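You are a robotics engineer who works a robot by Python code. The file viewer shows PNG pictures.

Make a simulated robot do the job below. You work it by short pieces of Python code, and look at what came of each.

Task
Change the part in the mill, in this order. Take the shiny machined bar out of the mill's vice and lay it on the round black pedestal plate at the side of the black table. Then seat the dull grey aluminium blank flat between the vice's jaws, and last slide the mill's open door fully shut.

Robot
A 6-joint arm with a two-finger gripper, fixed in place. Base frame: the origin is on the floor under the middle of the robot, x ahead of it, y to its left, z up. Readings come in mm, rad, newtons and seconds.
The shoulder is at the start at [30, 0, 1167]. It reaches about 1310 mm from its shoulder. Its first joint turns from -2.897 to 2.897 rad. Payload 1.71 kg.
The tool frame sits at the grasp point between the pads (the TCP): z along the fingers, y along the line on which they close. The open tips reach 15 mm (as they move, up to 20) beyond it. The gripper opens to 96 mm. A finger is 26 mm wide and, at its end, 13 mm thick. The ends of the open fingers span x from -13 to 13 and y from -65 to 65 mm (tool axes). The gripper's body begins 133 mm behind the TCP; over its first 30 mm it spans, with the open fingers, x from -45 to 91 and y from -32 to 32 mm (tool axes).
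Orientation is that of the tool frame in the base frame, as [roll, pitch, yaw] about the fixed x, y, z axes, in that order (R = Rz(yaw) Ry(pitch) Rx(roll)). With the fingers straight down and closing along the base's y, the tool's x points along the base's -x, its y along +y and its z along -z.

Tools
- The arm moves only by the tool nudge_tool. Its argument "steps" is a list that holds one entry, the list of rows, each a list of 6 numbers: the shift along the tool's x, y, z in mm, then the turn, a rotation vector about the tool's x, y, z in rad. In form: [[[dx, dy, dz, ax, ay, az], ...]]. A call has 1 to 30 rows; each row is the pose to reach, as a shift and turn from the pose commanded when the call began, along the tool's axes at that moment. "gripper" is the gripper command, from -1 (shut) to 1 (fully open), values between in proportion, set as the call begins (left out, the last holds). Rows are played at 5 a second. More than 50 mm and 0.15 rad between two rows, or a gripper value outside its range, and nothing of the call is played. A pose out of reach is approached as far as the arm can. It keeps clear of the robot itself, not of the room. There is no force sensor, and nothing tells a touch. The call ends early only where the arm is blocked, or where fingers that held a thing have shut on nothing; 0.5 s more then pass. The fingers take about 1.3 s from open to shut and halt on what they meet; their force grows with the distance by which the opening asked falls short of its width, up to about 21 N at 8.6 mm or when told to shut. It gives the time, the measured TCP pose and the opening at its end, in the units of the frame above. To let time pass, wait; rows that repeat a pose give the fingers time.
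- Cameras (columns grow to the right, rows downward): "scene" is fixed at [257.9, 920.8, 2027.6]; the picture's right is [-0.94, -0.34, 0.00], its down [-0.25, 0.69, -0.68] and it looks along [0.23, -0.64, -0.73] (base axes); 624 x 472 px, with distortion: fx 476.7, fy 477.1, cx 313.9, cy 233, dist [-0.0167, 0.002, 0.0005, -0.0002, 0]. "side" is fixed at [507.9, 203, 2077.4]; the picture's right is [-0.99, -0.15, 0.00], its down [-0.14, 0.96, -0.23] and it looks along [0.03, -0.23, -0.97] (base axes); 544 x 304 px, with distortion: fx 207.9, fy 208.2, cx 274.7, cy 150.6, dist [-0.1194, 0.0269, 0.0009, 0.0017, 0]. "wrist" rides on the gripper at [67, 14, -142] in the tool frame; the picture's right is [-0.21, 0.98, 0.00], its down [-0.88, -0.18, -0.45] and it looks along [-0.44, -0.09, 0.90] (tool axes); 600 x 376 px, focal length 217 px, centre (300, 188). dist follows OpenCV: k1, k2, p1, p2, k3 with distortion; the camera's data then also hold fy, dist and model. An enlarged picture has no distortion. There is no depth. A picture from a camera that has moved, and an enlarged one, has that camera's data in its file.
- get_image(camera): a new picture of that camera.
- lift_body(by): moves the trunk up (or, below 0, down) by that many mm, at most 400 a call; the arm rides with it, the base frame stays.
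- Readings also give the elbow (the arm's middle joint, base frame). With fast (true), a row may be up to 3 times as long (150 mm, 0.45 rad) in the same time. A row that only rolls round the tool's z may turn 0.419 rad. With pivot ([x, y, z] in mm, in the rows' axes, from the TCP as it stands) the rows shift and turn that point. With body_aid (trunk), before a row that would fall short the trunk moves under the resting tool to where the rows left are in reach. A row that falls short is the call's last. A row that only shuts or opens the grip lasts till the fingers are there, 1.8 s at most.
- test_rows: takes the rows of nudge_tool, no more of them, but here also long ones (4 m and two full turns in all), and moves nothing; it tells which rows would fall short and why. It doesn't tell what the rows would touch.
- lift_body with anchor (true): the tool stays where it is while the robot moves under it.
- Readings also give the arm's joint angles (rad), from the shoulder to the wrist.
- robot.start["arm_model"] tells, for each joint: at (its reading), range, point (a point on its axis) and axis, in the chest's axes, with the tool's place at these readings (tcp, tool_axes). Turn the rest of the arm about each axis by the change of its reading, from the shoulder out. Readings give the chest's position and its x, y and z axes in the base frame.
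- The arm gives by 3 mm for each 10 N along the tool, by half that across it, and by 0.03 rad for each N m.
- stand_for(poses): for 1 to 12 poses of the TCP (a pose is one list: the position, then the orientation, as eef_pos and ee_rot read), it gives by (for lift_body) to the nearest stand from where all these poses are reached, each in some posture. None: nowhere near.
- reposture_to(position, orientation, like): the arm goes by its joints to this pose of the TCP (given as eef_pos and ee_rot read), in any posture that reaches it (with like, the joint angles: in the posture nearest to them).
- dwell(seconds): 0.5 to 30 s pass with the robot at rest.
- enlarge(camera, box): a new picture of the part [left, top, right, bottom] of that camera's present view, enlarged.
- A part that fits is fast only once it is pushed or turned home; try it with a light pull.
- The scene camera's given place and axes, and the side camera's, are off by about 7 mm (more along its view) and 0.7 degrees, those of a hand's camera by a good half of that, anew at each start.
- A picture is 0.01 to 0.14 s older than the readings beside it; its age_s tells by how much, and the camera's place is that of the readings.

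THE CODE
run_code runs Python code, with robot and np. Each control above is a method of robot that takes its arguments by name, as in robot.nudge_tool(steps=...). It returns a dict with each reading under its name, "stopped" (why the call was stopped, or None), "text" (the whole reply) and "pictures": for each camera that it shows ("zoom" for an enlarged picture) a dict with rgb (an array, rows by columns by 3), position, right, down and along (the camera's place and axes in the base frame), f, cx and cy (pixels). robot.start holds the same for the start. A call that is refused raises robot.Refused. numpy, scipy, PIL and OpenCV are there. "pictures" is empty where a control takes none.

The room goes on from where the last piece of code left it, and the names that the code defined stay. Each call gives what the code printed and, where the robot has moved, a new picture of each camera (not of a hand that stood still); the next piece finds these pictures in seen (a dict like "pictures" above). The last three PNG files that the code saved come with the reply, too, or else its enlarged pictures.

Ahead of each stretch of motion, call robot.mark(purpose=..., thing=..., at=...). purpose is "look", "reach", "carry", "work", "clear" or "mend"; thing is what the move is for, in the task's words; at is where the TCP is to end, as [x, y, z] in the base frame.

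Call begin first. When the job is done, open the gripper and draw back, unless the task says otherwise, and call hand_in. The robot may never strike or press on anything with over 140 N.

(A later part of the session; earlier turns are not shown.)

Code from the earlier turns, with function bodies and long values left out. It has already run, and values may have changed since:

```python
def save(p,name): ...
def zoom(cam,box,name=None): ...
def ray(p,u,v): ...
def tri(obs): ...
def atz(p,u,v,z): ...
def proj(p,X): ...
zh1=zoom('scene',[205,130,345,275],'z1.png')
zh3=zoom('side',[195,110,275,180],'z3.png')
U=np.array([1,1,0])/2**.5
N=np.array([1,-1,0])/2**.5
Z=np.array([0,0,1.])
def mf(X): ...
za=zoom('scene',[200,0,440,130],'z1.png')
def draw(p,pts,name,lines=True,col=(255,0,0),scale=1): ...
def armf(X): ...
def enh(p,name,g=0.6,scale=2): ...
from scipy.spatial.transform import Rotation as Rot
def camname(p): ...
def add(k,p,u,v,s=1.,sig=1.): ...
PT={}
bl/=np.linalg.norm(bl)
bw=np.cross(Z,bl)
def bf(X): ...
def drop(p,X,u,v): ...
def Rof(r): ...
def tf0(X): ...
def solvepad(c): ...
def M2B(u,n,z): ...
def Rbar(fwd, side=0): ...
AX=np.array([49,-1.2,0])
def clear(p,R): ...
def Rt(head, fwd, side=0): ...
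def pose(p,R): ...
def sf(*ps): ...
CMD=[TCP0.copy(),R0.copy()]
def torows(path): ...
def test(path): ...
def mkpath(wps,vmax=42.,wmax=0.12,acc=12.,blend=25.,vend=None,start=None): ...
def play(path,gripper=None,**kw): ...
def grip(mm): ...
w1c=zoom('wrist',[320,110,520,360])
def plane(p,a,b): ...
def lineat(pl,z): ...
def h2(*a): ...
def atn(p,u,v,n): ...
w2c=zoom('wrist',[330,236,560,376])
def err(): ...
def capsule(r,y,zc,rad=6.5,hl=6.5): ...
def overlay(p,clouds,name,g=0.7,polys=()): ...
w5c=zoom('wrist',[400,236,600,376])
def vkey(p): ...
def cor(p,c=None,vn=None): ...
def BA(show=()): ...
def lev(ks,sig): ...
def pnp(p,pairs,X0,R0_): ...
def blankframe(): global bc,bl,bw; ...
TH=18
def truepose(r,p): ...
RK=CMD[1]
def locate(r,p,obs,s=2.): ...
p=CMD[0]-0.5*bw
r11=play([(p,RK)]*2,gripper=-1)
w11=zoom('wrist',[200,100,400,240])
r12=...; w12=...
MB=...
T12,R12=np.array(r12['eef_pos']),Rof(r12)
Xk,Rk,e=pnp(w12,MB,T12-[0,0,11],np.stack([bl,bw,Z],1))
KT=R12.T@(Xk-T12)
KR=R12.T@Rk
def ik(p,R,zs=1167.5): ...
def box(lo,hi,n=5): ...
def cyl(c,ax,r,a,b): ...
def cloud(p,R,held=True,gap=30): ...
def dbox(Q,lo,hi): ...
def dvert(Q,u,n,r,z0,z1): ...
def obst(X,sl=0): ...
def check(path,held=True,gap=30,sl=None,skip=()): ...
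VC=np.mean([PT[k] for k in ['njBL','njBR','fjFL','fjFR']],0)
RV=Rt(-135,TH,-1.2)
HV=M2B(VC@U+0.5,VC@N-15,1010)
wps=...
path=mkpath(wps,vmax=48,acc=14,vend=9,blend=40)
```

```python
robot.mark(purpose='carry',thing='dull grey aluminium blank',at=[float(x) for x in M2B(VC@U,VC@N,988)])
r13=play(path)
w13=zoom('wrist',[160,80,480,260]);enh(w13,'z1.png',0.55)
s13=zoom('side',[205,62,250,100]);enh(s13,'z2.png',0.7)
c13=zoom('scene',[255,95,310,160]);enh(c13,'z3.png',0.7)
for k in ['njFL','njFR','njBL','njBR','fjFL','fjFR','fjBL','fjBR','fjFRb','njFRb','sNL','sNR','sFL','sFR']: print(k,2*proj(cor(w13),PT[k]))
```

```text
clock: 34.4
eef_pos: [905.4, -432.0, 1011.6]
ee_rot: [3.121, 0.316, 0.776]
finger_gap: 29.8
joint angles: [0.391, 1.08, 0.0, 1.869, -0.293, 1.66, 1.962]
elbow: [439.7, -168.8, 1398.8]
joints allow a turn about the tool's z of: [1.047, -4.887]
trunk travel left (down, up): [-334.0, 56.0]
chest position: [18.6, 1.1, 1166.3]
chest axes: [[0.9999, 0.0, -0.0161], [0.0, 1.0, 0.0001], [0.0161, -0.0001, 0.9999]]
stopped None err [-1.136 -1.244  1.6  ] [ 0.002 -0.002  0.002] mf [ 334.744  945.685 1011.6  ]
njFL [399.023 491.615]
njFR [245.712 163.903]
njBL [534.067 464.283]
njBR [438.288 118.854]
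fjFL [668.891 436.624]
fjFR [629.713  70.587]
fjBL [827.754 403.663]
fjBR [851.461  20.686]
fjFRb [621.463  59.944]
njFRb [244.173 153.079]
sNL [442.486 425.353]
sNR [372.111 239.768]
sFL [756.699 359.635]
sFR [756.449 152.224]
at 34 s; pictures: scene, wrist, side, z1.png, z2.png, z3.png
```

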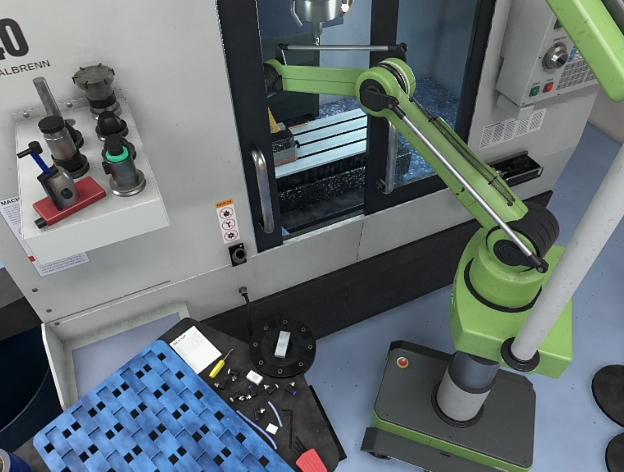

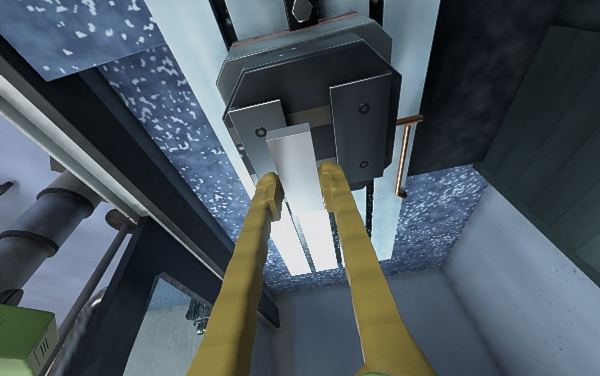

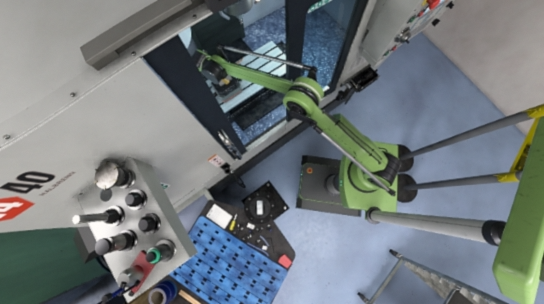

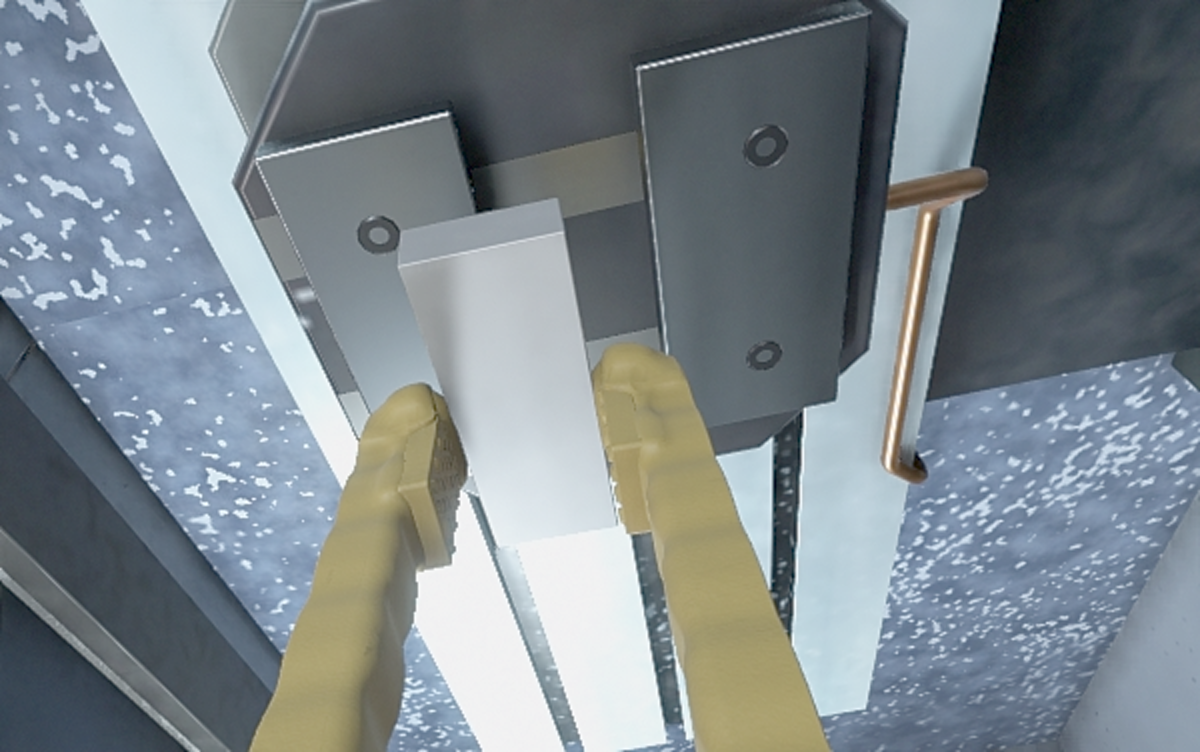

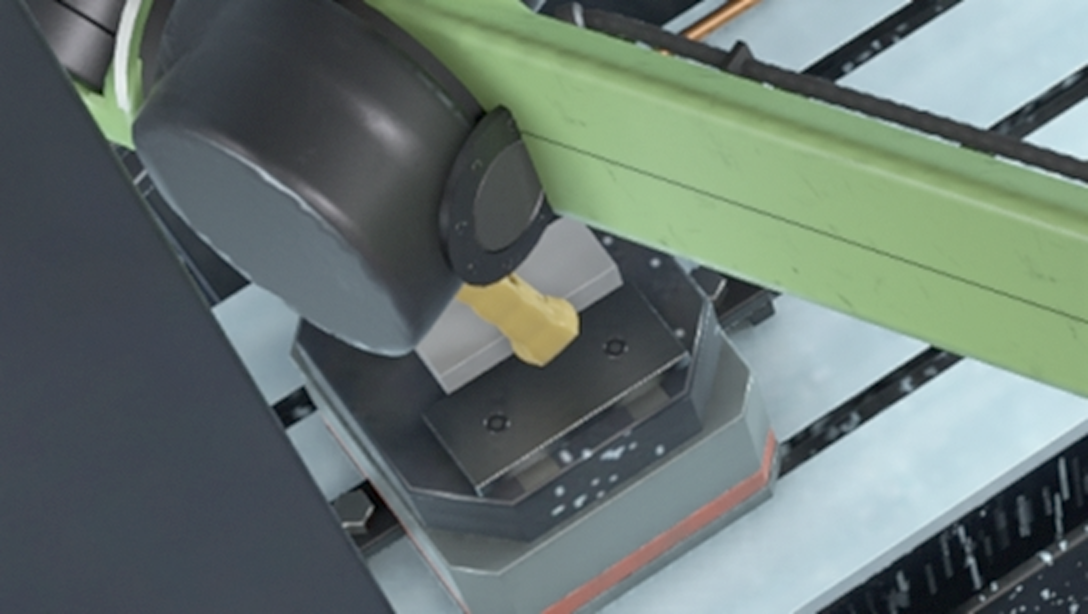

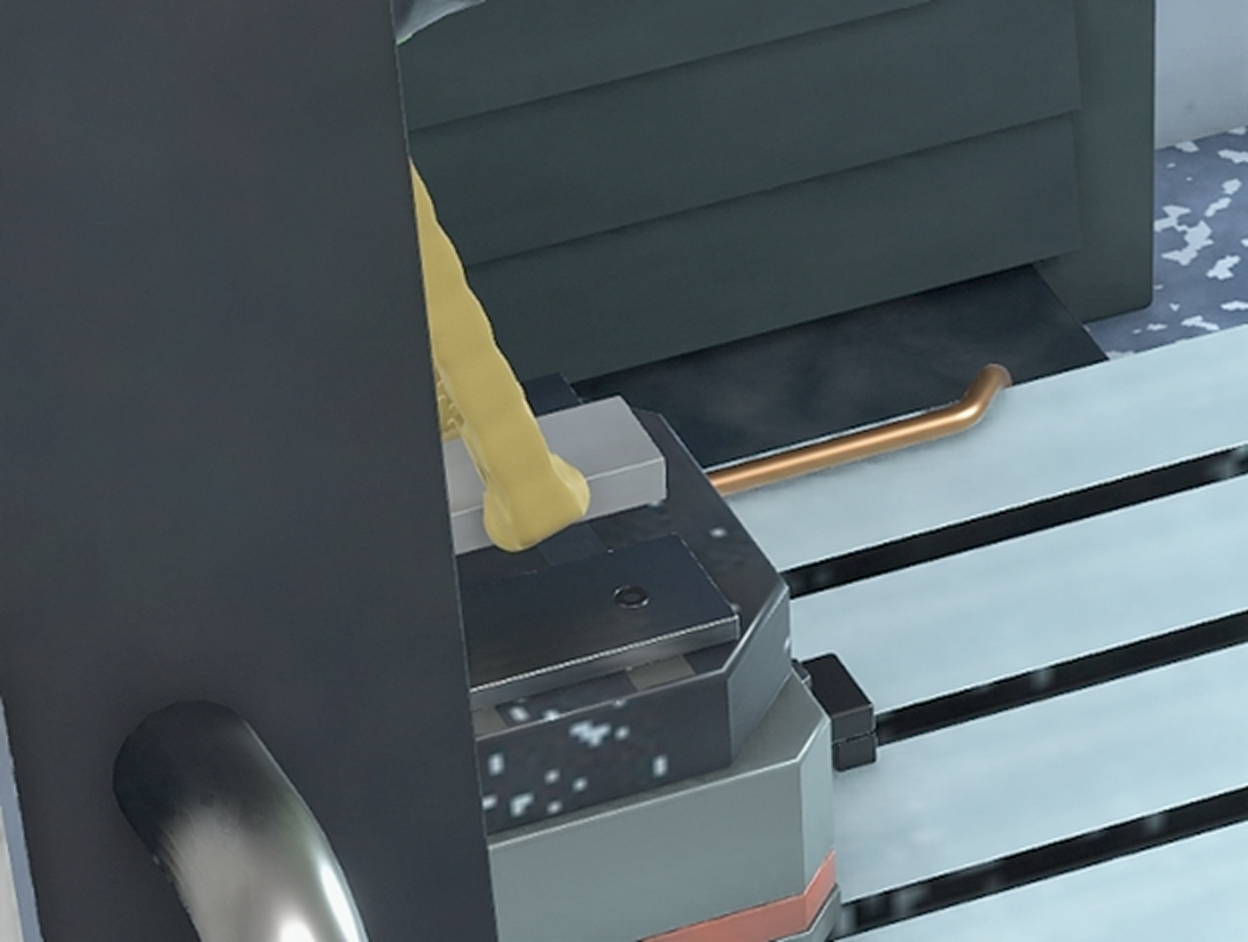

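```python
o13={'njFR':(255,160),'njBR':(451,113),'fjFR':(637,68),'fjBR':(870,13),'fjBL':(836,399),'sNR':(379,234),'sFL':(764,355),'sFR':(766,146)}
for k,a in o13.items(): add(k,w13,*a,2,.8)
BA(['njFR','njBR','njBL','fjFR','fjFL','fjFRb','sNR','sFR'])
T13,R13=truepose(r13,w13)
RVk=np.stack([-U,N,Z],1)
Xk13,Rk13,e=pnp(w13,[((-40,-15,0),(398,266)),((-40,15,0),(563,231)),((40,15,0),(615,526)),((40,-15,0),(497,548)),((-40,-15,-12),(400,231)),((-40,15,-12),(557,198))],T13-[0,0,11],RVk)
print(mf(T13),mf(Xk13),e,Rot.from_matrix(RVk.T@Rk13).as_rotvec(),R13.T@(Xk13-T13))
VC=np.mean([PT[k] for k in ['njBL','njBR','fjFL','fjFR']],0);print(mf(VC))
rt={'eef_pos':T13,'ee_rot':Rot.from_matrix(R13).as_euler('xyz')}
cl=[capsule(rt,s*(15+6.5),13) for s in (1,-1)];print([c[:,2].min() for c in cl])
top=[Xk13+Rk13@np.array(m) for m in [(-40,-15,0),(-40,15,0),(40,15,0),(40,-15,0),(40,-15,-12),(-40,-15,-12)]]
overlay(c13,cl,'z1.png',polys=[top])
```

```text
(np.float64(447.1), np.float64(196.8), np.float64(1439.4)) [ 0.01   0.473 -0.056 -0.    -0.001 -0.001]
(np.float64(543.7), np.float64(-43.1), np.float64(1161.4)) [ 0.403 -0.891 -0.088  0.    -0.001  0.   ]
(np.float64(578.3), np.float64(429.8), np.float64(869.5)) [-0.169  0.581 -0.046  0.001 -0.001 -0.002]
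(np.float64(580.0), np.float64(418.1), np.float64(827.8)) [ 0.493 -0.033  0.385 -0.001 -0.     0.001]
(np.float64(581.0), np.float64(418.9), np.float64(874.2)) [ 0.548  0.67  -0.313  0.001 -0.001  0.001]
(np.float64(661.4), np.float64(563.1), np.float64(928.7)) [-0.814 -0.516 -0.488  0.001  0.002  0.002]
(np.float64(779.4), np.float64(-287.8), np.float64(1094.8)) [ 0.703 -0.198 -0.194  0.001  0.001 -0.001]
(np.float64(801.4), np.float64(-305.6), np.float64(1100.6)) [-0.328 -1.119  0.12   0.     0.001 -0.   ]
(np.float64(820.0), np.float64(-321.2), np.float64(1043.3)) [-0.21   1.185  0.092 -0.001  0.     0.001]
(np.float64(990.2), np.float64(-363.2), np.float64(1127.5)) [-0.549  0.082  0.55  -0.001  0.002  0.001]
njBL [ 868.8 -464.4  966.1] [286.  942.8 966.1] [0.6 0.9 1.1] [2.2, 0.9, 1.1, 0.6, 0.7, 0.9]
fjFL [ 895.5 -491.9  965.3] [285.3 981.  965.3] [0.7 0.8 1.1] [0.1, 0.3, 0.4, 0.3, 0.3, 0.3]
sNR [ 908.8 -394.7  966.4] [363.5 921.7 966.4] [0.6 0.5 1. ] [0.5, 0.2, 0.4, 1.4, 0.2, 0.7]
sFR [ 967.8 -453.8  966.2] [ 363.5 1005.2  966.2] [0.6 0.6 1. ] [0.9, 0.5, 0.1, 0.2, 0.5, 0.5, 0.5]
njFR [ 910.8 -366.1  965.7] [385.1 902.9 965.7] [0.6 0.5 1. ] [0.3, 0.5, 0.4, 0.3]
njBR [ 939.4 -394.5  966. ] [385.3 943.2 966. ] [0.6 0.5 1. ] [1.0, 0.3, 1.0, 0.7, 0.5, 0.3, 0.4]
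fjFR [ 965.6 -420.7  965.6] [385.3 980.3 965.6] [0.6 0.5 1. ] [0.0, 0.9, 1.1, 0.8, 0.1, 0.3]
fjFRb [ 965.8 -420.8  958.8] [385.3 980.5 958.8] [1.  0.9 1.1] [0.7, 1.0, 0.9, 1.4, 0.4]
{'scene': [3.9643, -4.9211, 9.4718, -0.0019, 0.0019, 0.003], 'side': [2.7695, -3.0043, 1.1534, -0.0011, -0.003, -0.0011], 'wrist': [-0.5635, -3.743, -1.7061, 0.0034, 0.0007, -0.001]} 93.67238165900177 [0.528 0.891 0.693 0.001 0.001 0.001]
[ 334.414  945.238 1012.15 ] [333.923 944.64  999.745] 0.9422742632897609 [ 0.014 -0.021 -0.006] [ 3.409 -0.838 11.923]
[335.48  961.825 965.786]
[np.float64(991.6976736874238), np.float64(990.8608927503385)]
at 34 s; pictures: z1.png
```

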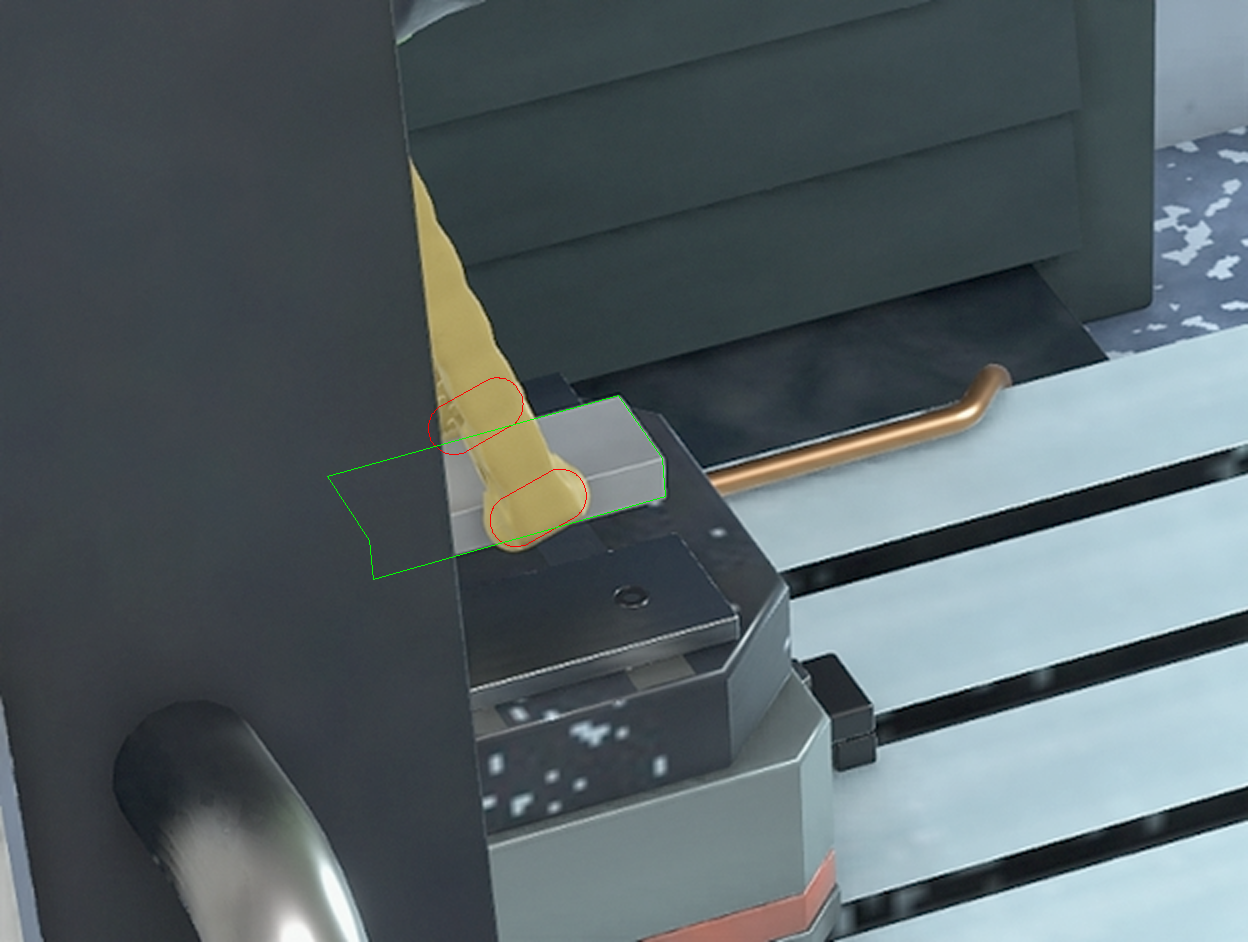

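```python
dxy=(VC-Xk13)*[1,1,0]
path=mkpath([(CMD[0]+dxy+[0,0,-10],RV),(CMD[0]+dxy+[0,0,-24.7],RV)],vmax=12,acc=5,vend=2,blend=2.5)
robot.mark(purpose='carry',thing='dull grey aluminium blank',at=[float(x) for x in path[-1][0]])
r14=play(path)
w14=zoom('wrist',[160,80,480,260]);enh(w14,'z1.png',0.55)
s14=zoom('side',[205,62,250,100]);enh(s14,'z2.png',0.7)
c14=zoom('scene',[262,115,302,160]);enh(c14,'z3.png',0.7)
for k in ['njFR','njBR','fjFR','fjBL','fjBR','sNR','sFL','sFR']: print(k,2*proj(cor(w14),PT[k]))
```

```text
clock: 36.2
eef_pos: [917.8, -442.3, 987.9]
ee_rot: [3.121, 0.316, 0.776]
finger_gap: 29.8
joint angles: [0.396, 1.145, 0.0, 1.859, -0.293, 1.658, 1.957]
elbow: [450.5, -170.5, 1372.0]
joints allow a turn about the tool's z of: [1.047, -4.887]
trunk travel left (down, up): [-334.0, 56.0]
chest position: [18.4, 1.2, 1166.3]
chest axes: [[0.9999, 0.0, -0.0159], [0.0, 1.0, 0.0], [0.0159, 0.0, 0.9999]]
stopped None err [-1.989 -0.493  2.6  ] [ 0.002 -0.002  0.002] mf [336.229 961.736 987.9  ]
njFR [145.54  240.672]
njBR [360.036 190.231]
fjFR [566.159 141.152]
fjBL [803.959 475.287]
fjBR [823.562  81.098]
sNR [292.03  317.132]
sFL [723.672 433.449]
sFR [715.084 222.589]
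at 36 s; pictures: scene, wrist, side, z1.png, z2.png, z3.png
```

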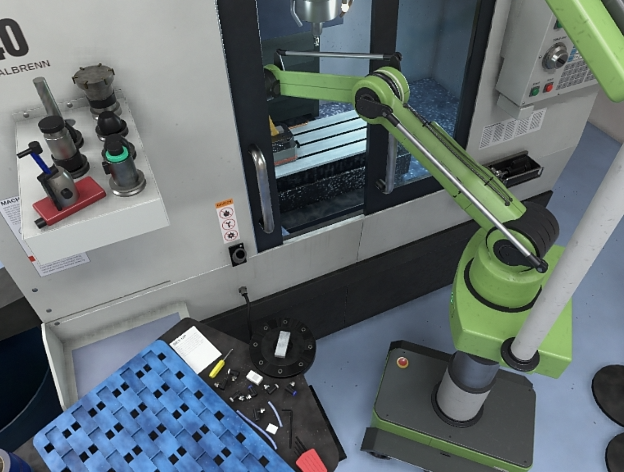

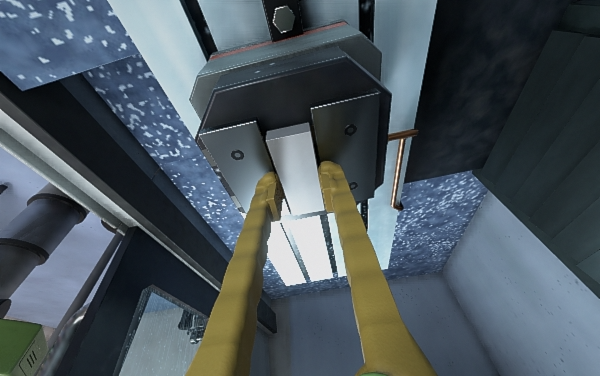

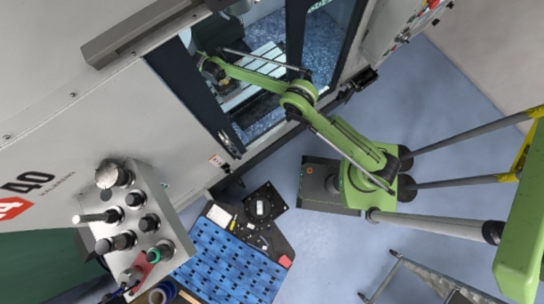

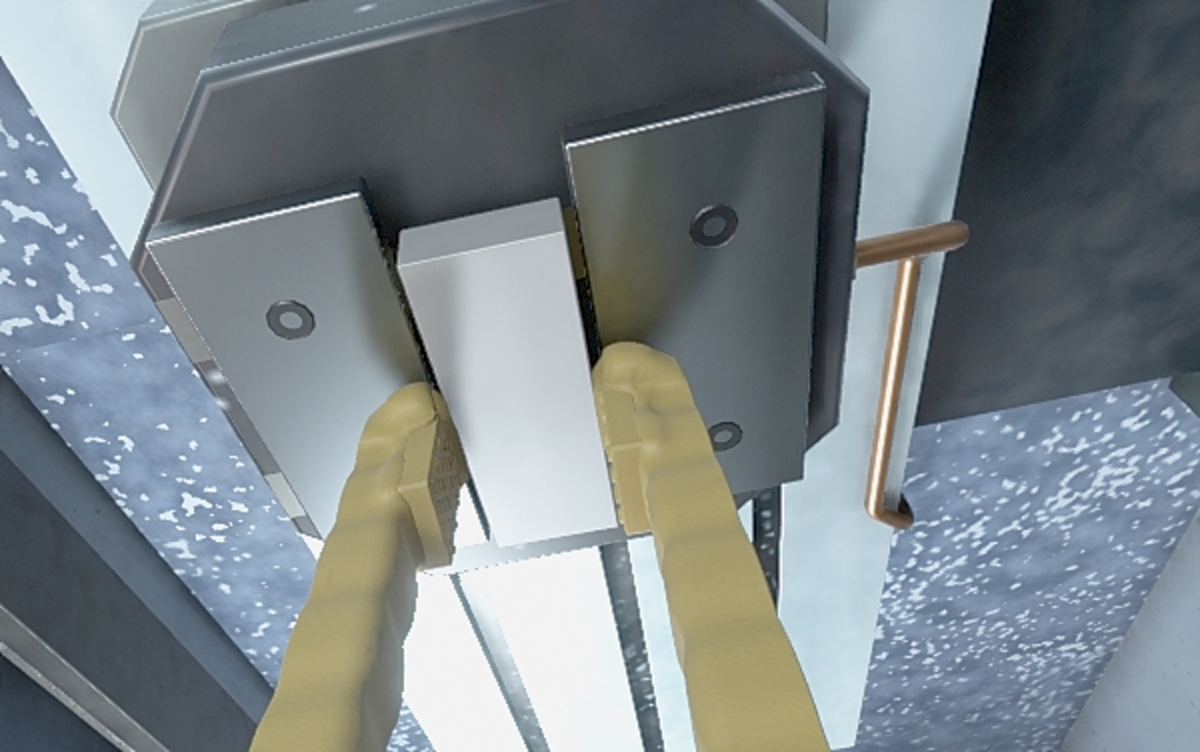

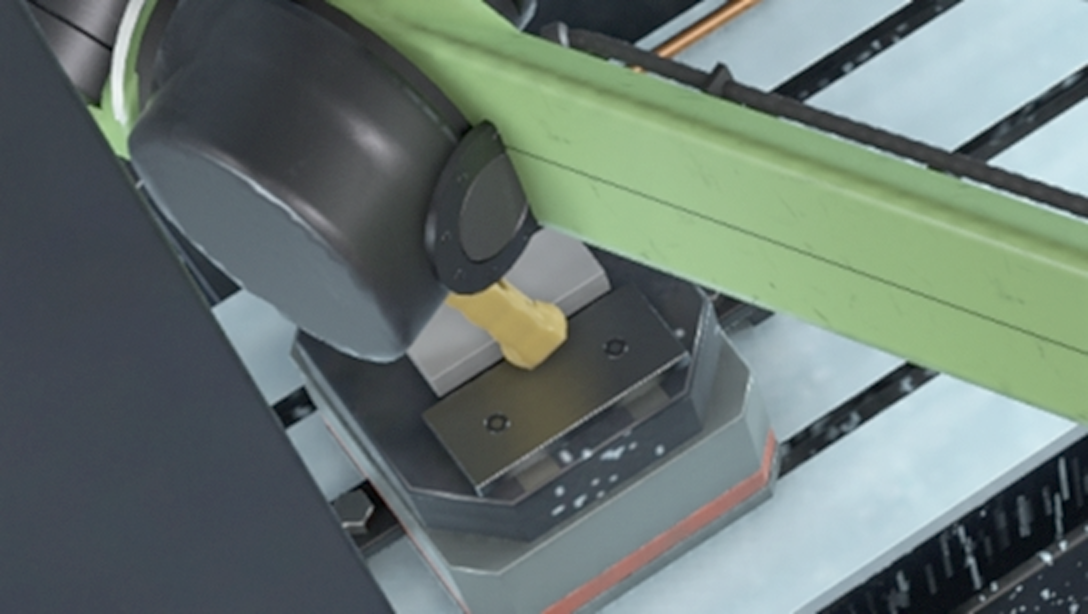

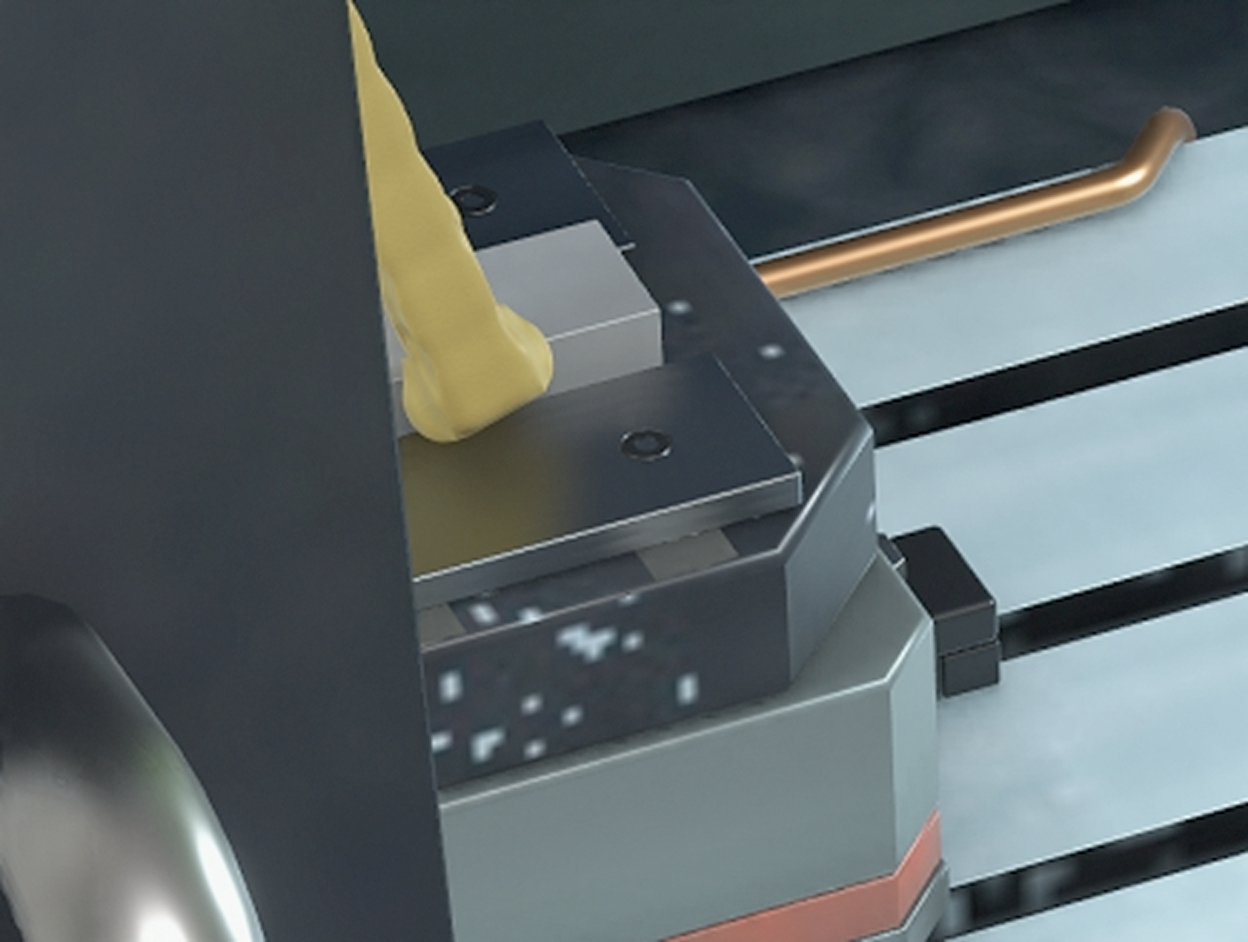

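```python
T14,R14=locate(r14,w14,{'njFR':(146,244),'njBR':(359,194),'fjFR':(565,146),'fjBR':(826,85),'fjBL':(803,477),'sNR':(290,319),'sFL':(723,436),'sFR':(714,226)})
X14=T14+R14@(R13.T@(Xk13-T13));print(mf(T14),mf(X14),mf(VC))
rt={'eef_pos':T14,'ee_rot':Rot.from_matrix(R14).as_euler('xyz')}
print([capsule(rt,s*(15+6.5),13)[:,2].min() for s in (1,-1)])
print(mf(tri([(cor(c14),659/2,308/2),(cor(w14),497/2,548/2)])[0]),mf(tri([(cor(c14),597/2,220/2),(cor(w14),617/2,526/2)])[0]))
```

```text
view offset [ 0.506  0.091 -0.423 -0.001  0.005  0.001] max res px 1.0421415622701602
[336.651 962.03  987.477] [336.134 961.399 975.075] [335.48  961.825 965.786]
[np.float64(966.9640139013089), np.float64(966.2401164113019)]
[294.096 946.738 975.586] [293.923 976.431 975.784]
at 36 s; pictures: none, as the robot has not moved
```

```python
p=CMD[0]+M2B(0,0.3,-1.2)
robot.mark(purpose='clear',thing='dull grey aluminium blank',at=[float(x) for x in p+M2B(0,-25,32)])
path=[(p,RV)]*4+mkpath([(p+M2B(0,0,16),RV),(p+M2B(0,-25,32),RV)],vmax=15,acc=5,blend=3,start=(p,RV))
r15=play(path,gripper=grip(42))
w15=zoom('wrist',[200,70,450,230]);enh(w15,'z1.png',0.55)
s15=zoom('side',[205,62,250,100]);enh(s15,'z2.png',0.7)
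c15=zoom('scene',[262,115,302,160]);enh(c15,'z3.png',0.7)
for k in ['njFR','njBR','fjFR','fjBL','fjBR','sNR','sFL','sFR']: print(k,2*proj(cor(w15),PT[k]))
```

```text
clock: 38.6
eef_pos: [899.7, -425.9, 1015.9]
ee_rot: [3.121, 0.316, 0.777]
finger_gap: 41.7
joint angles: [0.387, 1.059, 0.0, 1.878, -0.293, 1.662, 1.963]
elbow: [434.4, -162.6, 1410.3]
joints allow a turn about the tool's z of: [1.047, -4.887]
trunk travel left (down, up): [-334.0, 56.0]
chest position: [18.5, 1.1, 1166.3]
chest axes: [[0.9999, 0.0, -0.0161], [0.0, 1.0, 0.0001], [0.0161, -0.0001, 0.9999]]
stopped None err [-2.624 -1.559 -0.2  ] [ 0.002 -0.002  0.001] mf [ 335.027  937.341 1015.9  ]
njFR [188.084 180.034]
njBR [430.39  121.588]
fjFR [661.579  65.447]
fjBL [897.746 481.705]
fjBR [949.063  -3.019]
sNR [339.573 274.721]
sFL [810.315 426.493]
sFR [818.822 164.821]
at 39 s; pictures: scene, wrist, side, z1.png, z2.png, z3.png
```

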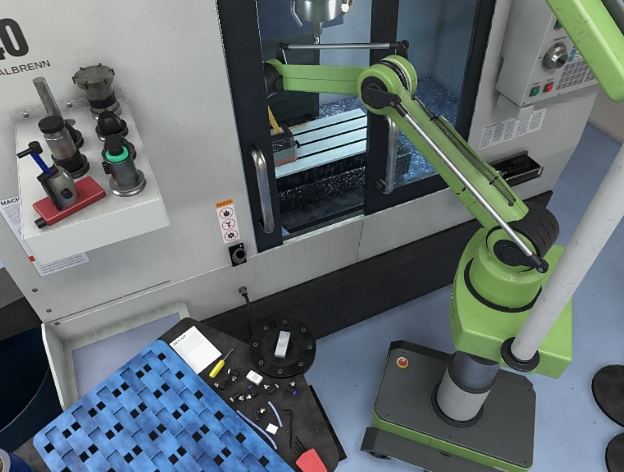

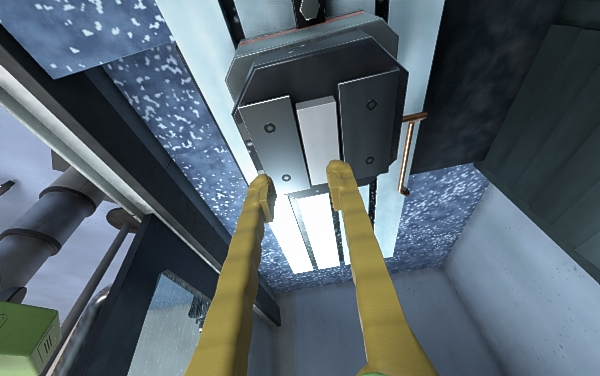

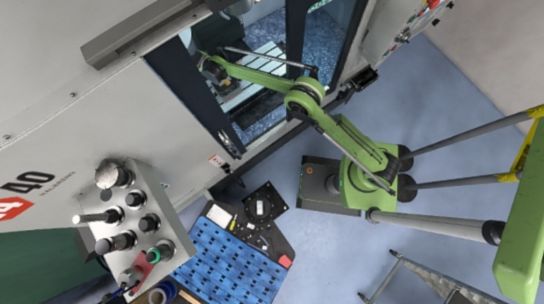

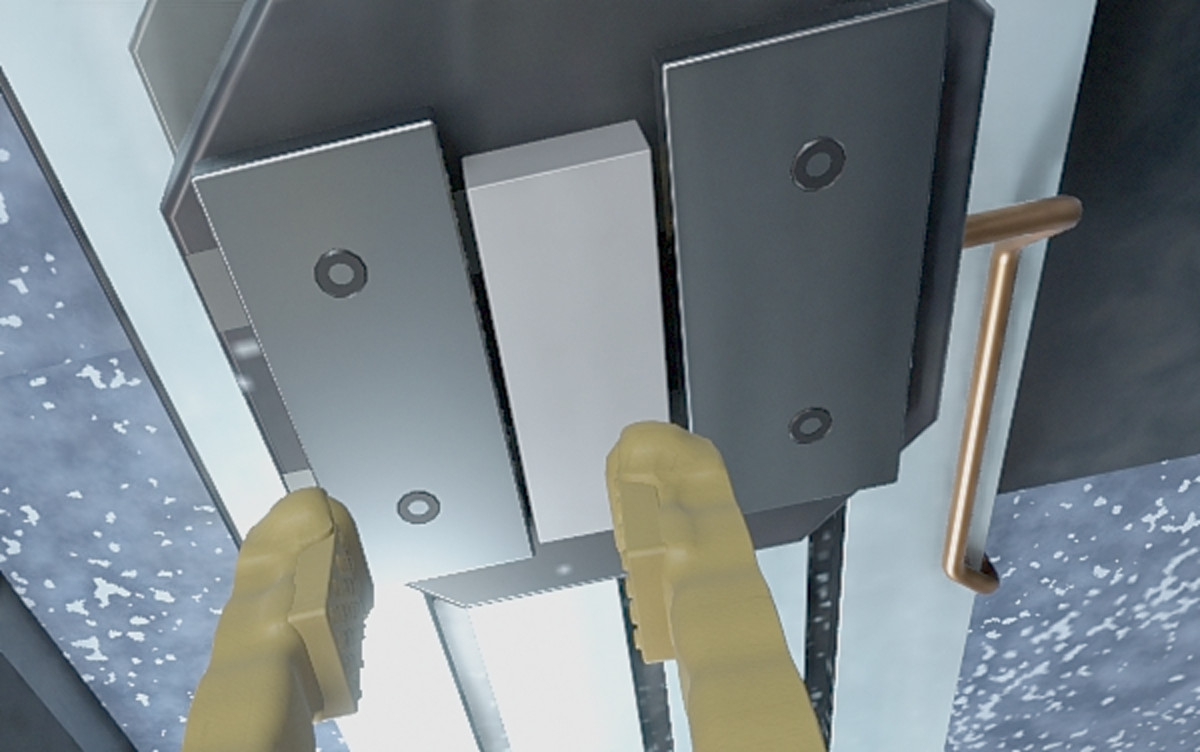

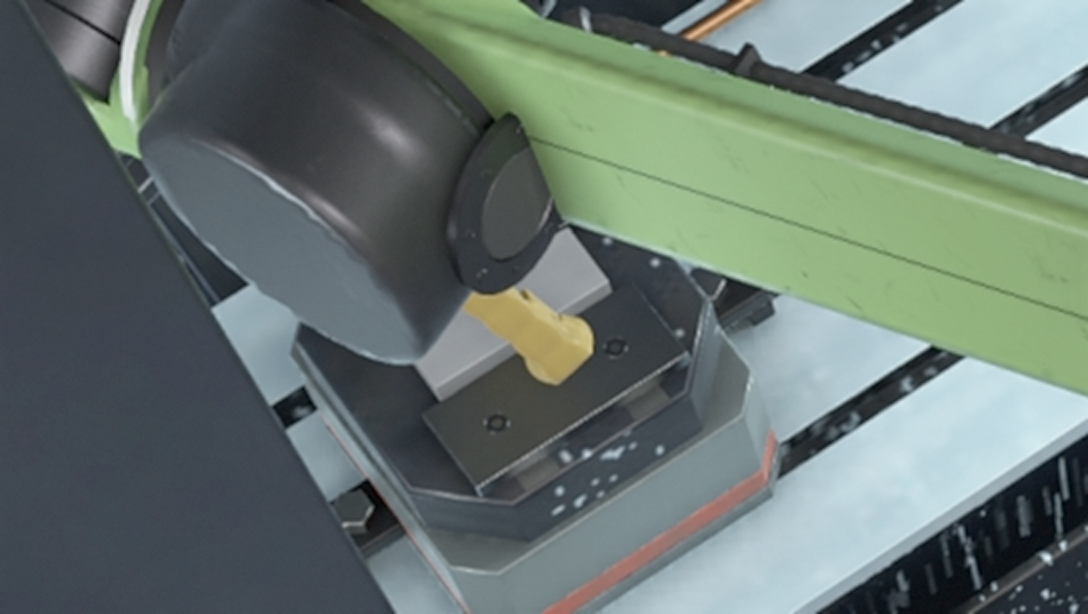

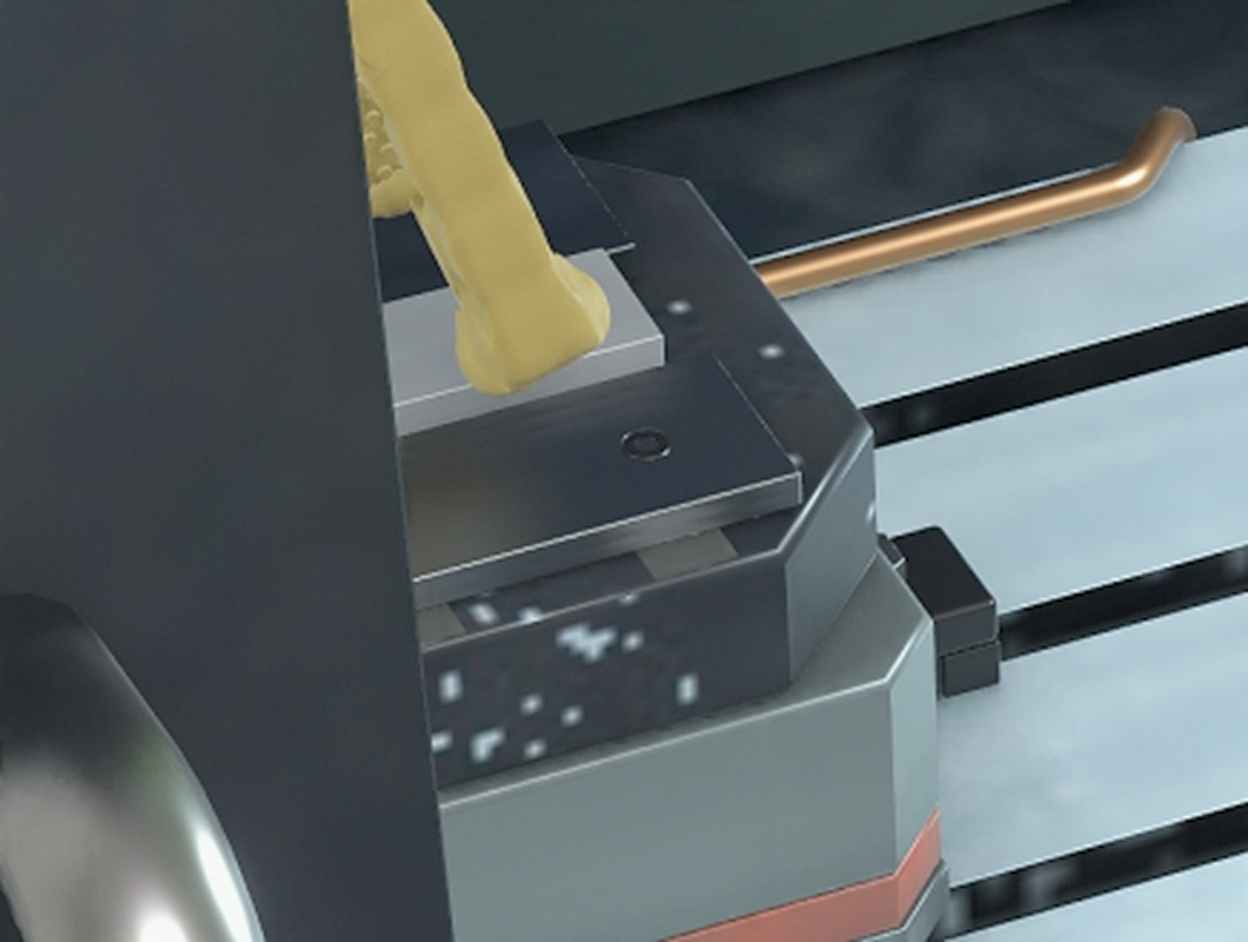

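```python
T15,R15=locate(r15,w15,{'njFR':(193,179),'njBR':(433,122),'fjFR':(663,67),'fjBL':(897,481),'sNR':(341,273),'sFL':(810,425),'sFR':(818,164),'sNL':(418,507),'njBL':(531,555)})
print(mf(tri([(cor(c15),663/2,334/2),(cor(w15),540/2,543/2)])[0]),mf(tri([(cor(s15),437/2,390/2),(cor(w15),467/2,190/2)])[0]))
Xs,Rs,e=pnp(w15,[((-40,-15,0),(467,190)),((-40,15,0),(650,149)),((40,-15,0),(540,543)),((-40,-15,-12),(462,157)),((-40,15,-12),(636,120))],VC,RVk);print(mf(Xs),Rot.from_matrix(RVk.T@Rs).as_rotvec(),e)
pl=[plane(zh1,(267,130),(292,310)),plane(zh3,(245,150),(292,203))]
for z in (980,1080,1170): print(mf(lineat(pl,z)))
print('dia',np.linalg.norm(atn(zh1,260,200,530)-atn(zh1,294,196,530)))
RD=Rt(-45,60)
H0=M2B(524,530,1090)
wps=[(M2B(322,860,1030),RV),(M2B(290,720,1060),Rt(-100,24)),(M2B(310,560,1085),Rt(-65,42)),(M2B(400,450,1092),Rt(-50,55)),(M2B(500,432,1092),RD),(M2B(524,462,1090),RD)]
path=mkpath(wps,vmax=45,wmax=.135,acc=12,vend=9,blend=28);print(len(path));check(path,held=False,gap=62)
print(test(path+[(H0,RD),(H0-160*U,RD),(H0-335*U,RD),(H0-328*U-80*N+20*Z,RD)])['text'])
check([(H0-s*U,RD) for s in (0,100,200,326)],held=False,gap=62,sl=[0,100,200,326],skip=[('fing','hOpen')])
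```

```text
view offset [0.209 0.456 1.105 0.    0.001 0.002] max res px 1.2271709835872855
[294.095 945.437 970.812] [374.749 946.301 969.686]
[335.736 960.904 972.357] [ 0.003 -0.01  -0.01 ] 0.9776211170625118
[523.328 516.245 980.   ]
[ 524.434  521.805 1080.   ]
[ 525.429  526.809 1170.   ]
dia 32.60406300238913
22
0 [ 337.  931. 1017.] q2 1.06 q4 1.92 [(26, 'fing', 'vice'), (39, 'wrist', 'drum'), (40, 'cam', 't1')]
1 [ 333.  913. 1021.] q2 1.01 q4 1.96 [(30, 'fing', 'vice'), (52, 'rod', 'shut'), (52, 'wrist', 'drum')]
2 [ 327.  884. 1026.] q2 0.94 q4 2.01 [(36, 'fing', 'vice'), (56, 'rod', 'shut'), (77, 'wrist', 'drum')]
3 [ 319.  849. 1032.] q2 0.86 q4 2.07 [(43, 'fing', 'vice'), (63, 'rod', 'shut'), (91, 'j4', 'open')]
4 [ 312.  817. 1039.] q2 0.78 q4 2.13 [(52, 'fing', 'vice'), (72, 'rod', 'shut'), (78, 'j4', 'open')]
5 [ 305.  787. 1046.] q2 0.71 q4 2.19 [(65, 'j4', 'open'), (73, 'fing', 'vice'), (82, 'rod', 'shut')]
6 [ 298.  757. 1052.] q2 0.64 q4 2.23 [(53, 'wrist', 'open'), (56, 'j4', 'open'), (65, 'cam', 'open')]
7 [ 293.  726. 1058.] q2 0.57 q4 2.28 [(34, 'wrist', 'open'), (41, 'cam', 'open'), (62, 'j4', 'open')]
8 [ 293.  695. 1064.] q2 0.51 q4 2.33 [(22, 'cam', 'open'), (26, 'wrist', 'open'), (51, 'body', 'open')]
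9 [ 297.  663. 1069.] q2 0.44 q4 2.38 [(37, 'cam', 'open'), (37, 'wrist', 'open'), (48, 'body', 'open')]
10 [ 301.  632. 1074.] q2 0.39 q4 2.43 [(70, 'cam', 'open'), (71, 'body', 'open'), (73, 'fing', 'open')]
11 [ 305.  601. 1079.] q2 0.33 q4 2.47 [(85, 'fing', 'open'), (96, 'body', 'open'), (101, 'cam', 'open')]
12 [ 312.  569. 1083.] q2 0.28 q4 2.52 [(96, 'fing', 'open'), (112, 'body', 'open'), (118, 'fing', 'hOpen')]
13 [ 331.  535. 1086.] q2 0.26 q4 2.56 [(89, 'fing', 'open'), (117, 'fing', 'hOpen'), (121, 'fing', 'hOpenStub')]
14 [ 358.  501. 1089.] q2 0.25 q4 2.61 [(78, 'fing', 'open'), (101, 'fing', 'hOpen'), (118, 'fing', 'hOpenStub')]
15 [ 388.  468. 1091.] q2 0.26 q4 2.66 [(77, 'fing', 'hOpen'), (91, 'fing', 'open'), (118, 'fing', 'hOpenStub')]
16 [ 425.  448. 1092.] q2 0.30 q4 2.68 [(58, 'fing', 'hOpen'), (110, 'fing', 'open'), (113, 'fing', 'hOpenStub')]
17 [ 464.  440. 1092.] q2 0.35 q4 2.68 [(49, 'fing', 'hOpen'), (112, 'fing', 'hOpenStub'), (120, 'fing', 'open')]
18 [ 492.  441. 1092.] q2 0.39 q4 2.67 [(48, 'fing', 'hOpen'), (111, 'fing', 'panel'), (112, 'fing', 'hOpenStub')]
19 [ 510.  450. 1091.] q2 0.41 q4 2.66 [(40, 'fing', 'hOpen'), (101, 'fing', 'panel'), (108, 'fing', 'hOpenStub')]
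20 [ 520.  459. 1090.] q2 0.43 q4 2.65 [(31, 'fing', 'hOpen'), (93, 'fing', 'panel'), (103, 'fing', 'open')]
21 [ 524.  462. 1090.] q2 0.44 q4 2.64 [(28, 'fing', 'hOpen'), (90, 'fing', 'panel'), (100, 'fing', 'open')]
every row is in reach
0 [ 524.  530. 1090.] q2 0.47 q4 2.61 [(22, 'fing', 'panel'), (32, 'fing', 'open'), (71, 'fing', 'hOpenStub')]
1 [ 424.  530. 1090.] q2 0.37 q4 2.70 [(32, 'fing', 'open'), (71, 'fing', 'hOpenStub'), (82, 'body', 'hOpen')]
2 [ 324.  530. 1090.] q2 0.28 q4 2.78 [(32, 'fing', 'open'), (71, 'fing', 'hOpenStub'), (82, 'body', 'hOpen')]
3 [ 198.  530. 1090.] q2 0.19 q4 2.86 [(32, 'fing', 'open'), (34, 'fing', 'hShut'), (35, 'fing', 'shut')]
at 39 s; pictures: scene, wrist, side
```

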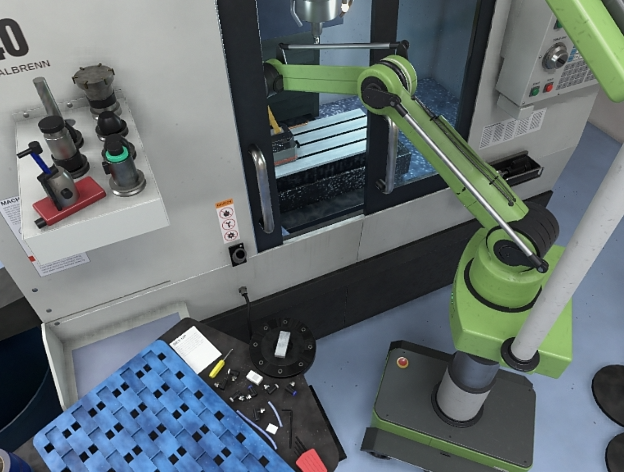

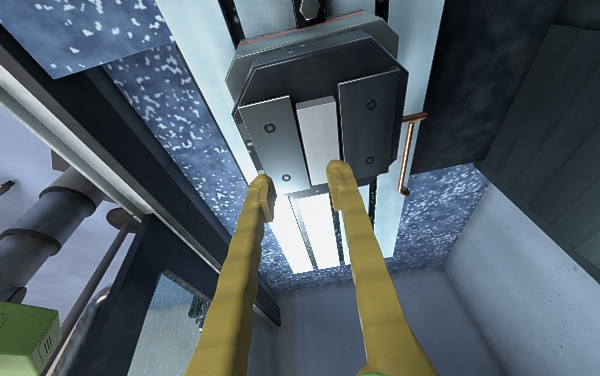

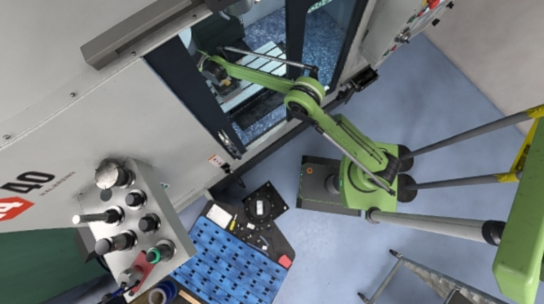

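```python
RD=Rt(-45,58)
H0=M2B(524.5,525,1120)
wps=[(M2B(318,860,1030),RV),(M2B(268,720,1060),Rt(-100,22)),(M2B(295,560,1100),Rt(-65,40)),(M2B(400,445,1120),Rt(-50,54)),(M2B(500,430,1124),RD),(M2B(524.5,462,1124),RD)]
path=mkpath(wps,vmax=45,wmax=.135,acc=12,vend=9,blend=28);print(len(path));check(path[4:12],held=False,gap=62)
t=test(path+[(H0,RD),(H0-160*U,RD),(H0-335*U,RD),(H0-328*U-70*N+45*Z,RD)])['text'];print(t)
assert 'every row' in t
robot.mark(purpose='reach',thing="mill's open door",at=[float(x) for x in H0])
r16=play(path,gripper=grip(62))
W16=robot.get_image(camera='wrist')['pictures']['wrist'];enh(W16,'z1.png',0.6)
s16=zoom('side',[195,110,275,180]);enh(s16,'z2.png',0.7)
c16=zoom('scene',[205,130,345,275]);enh(c16,'z3.png',0.7)
```

```text
23
0 [ 304.  822. 1038.] q2 0.79 q4 2.13 [(50, 'fing', 'vice'), (64, 'rod', 'shut'), (89, 'j4', 'open')]
1 [ 294.  792. 1045.] q2 0.71 q4 2.18 [(68, 'fing', 'vice'), (69, 'rod', 'shut'), (81, 'j4', 'open')]
2 [ 283.  762. 1051.] q2 0.64 q4 2.23 [(74, 'rod', 'shut'), (76, 'wrist', 'open'), (77, 'j4', 'open')]
3 [ 274.  733. 1057.] q2 0.57 q4 2.27 [(63, 'wrist', 'open'), (66, 'cam', 'open'), (79, 'rod', 'shut')]
4 [ 272.  702. 1064.] q2 0.50 q4 2.31 [(46, 'cam', 'open'), (54, 'wrist', 'open'), (81, 'body', 'open')]
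5 [ 276.  672. 1072.] q2 0.43 q4 2.35 [(48, 'cam', 'open'), (51, 'wrist', 'open'), (71, 'body', 'open')]
6 [ 281.  641. 1080.] q2 0.37 q4 2.39 [(75, 'cam', 'open'), (75, 'wrist', 'open'), (80, 'body', 'open')]
7 [ 286.  611. 1087.] q2 0.31 q4 2.43 [(94, 'fing', 'shut'), (95, 'fing', 'open'), (103, 'body', 'open')]
would fall short: row 27 (row 27: the arm would meet the robot's body; short by 64.0 mm and 0.0 rad; another posture of the arm reaches the last pose; with body_aid the robot looks for a place from which the rows are in reach)
Traceback (most recent call last):
  File "code50", line 7, in <module>
    assert 'every row' in t
           ^^^^^^^^^^^^^^^^
AssertionError
at 39 s; pictures: scene, wrist, side
```

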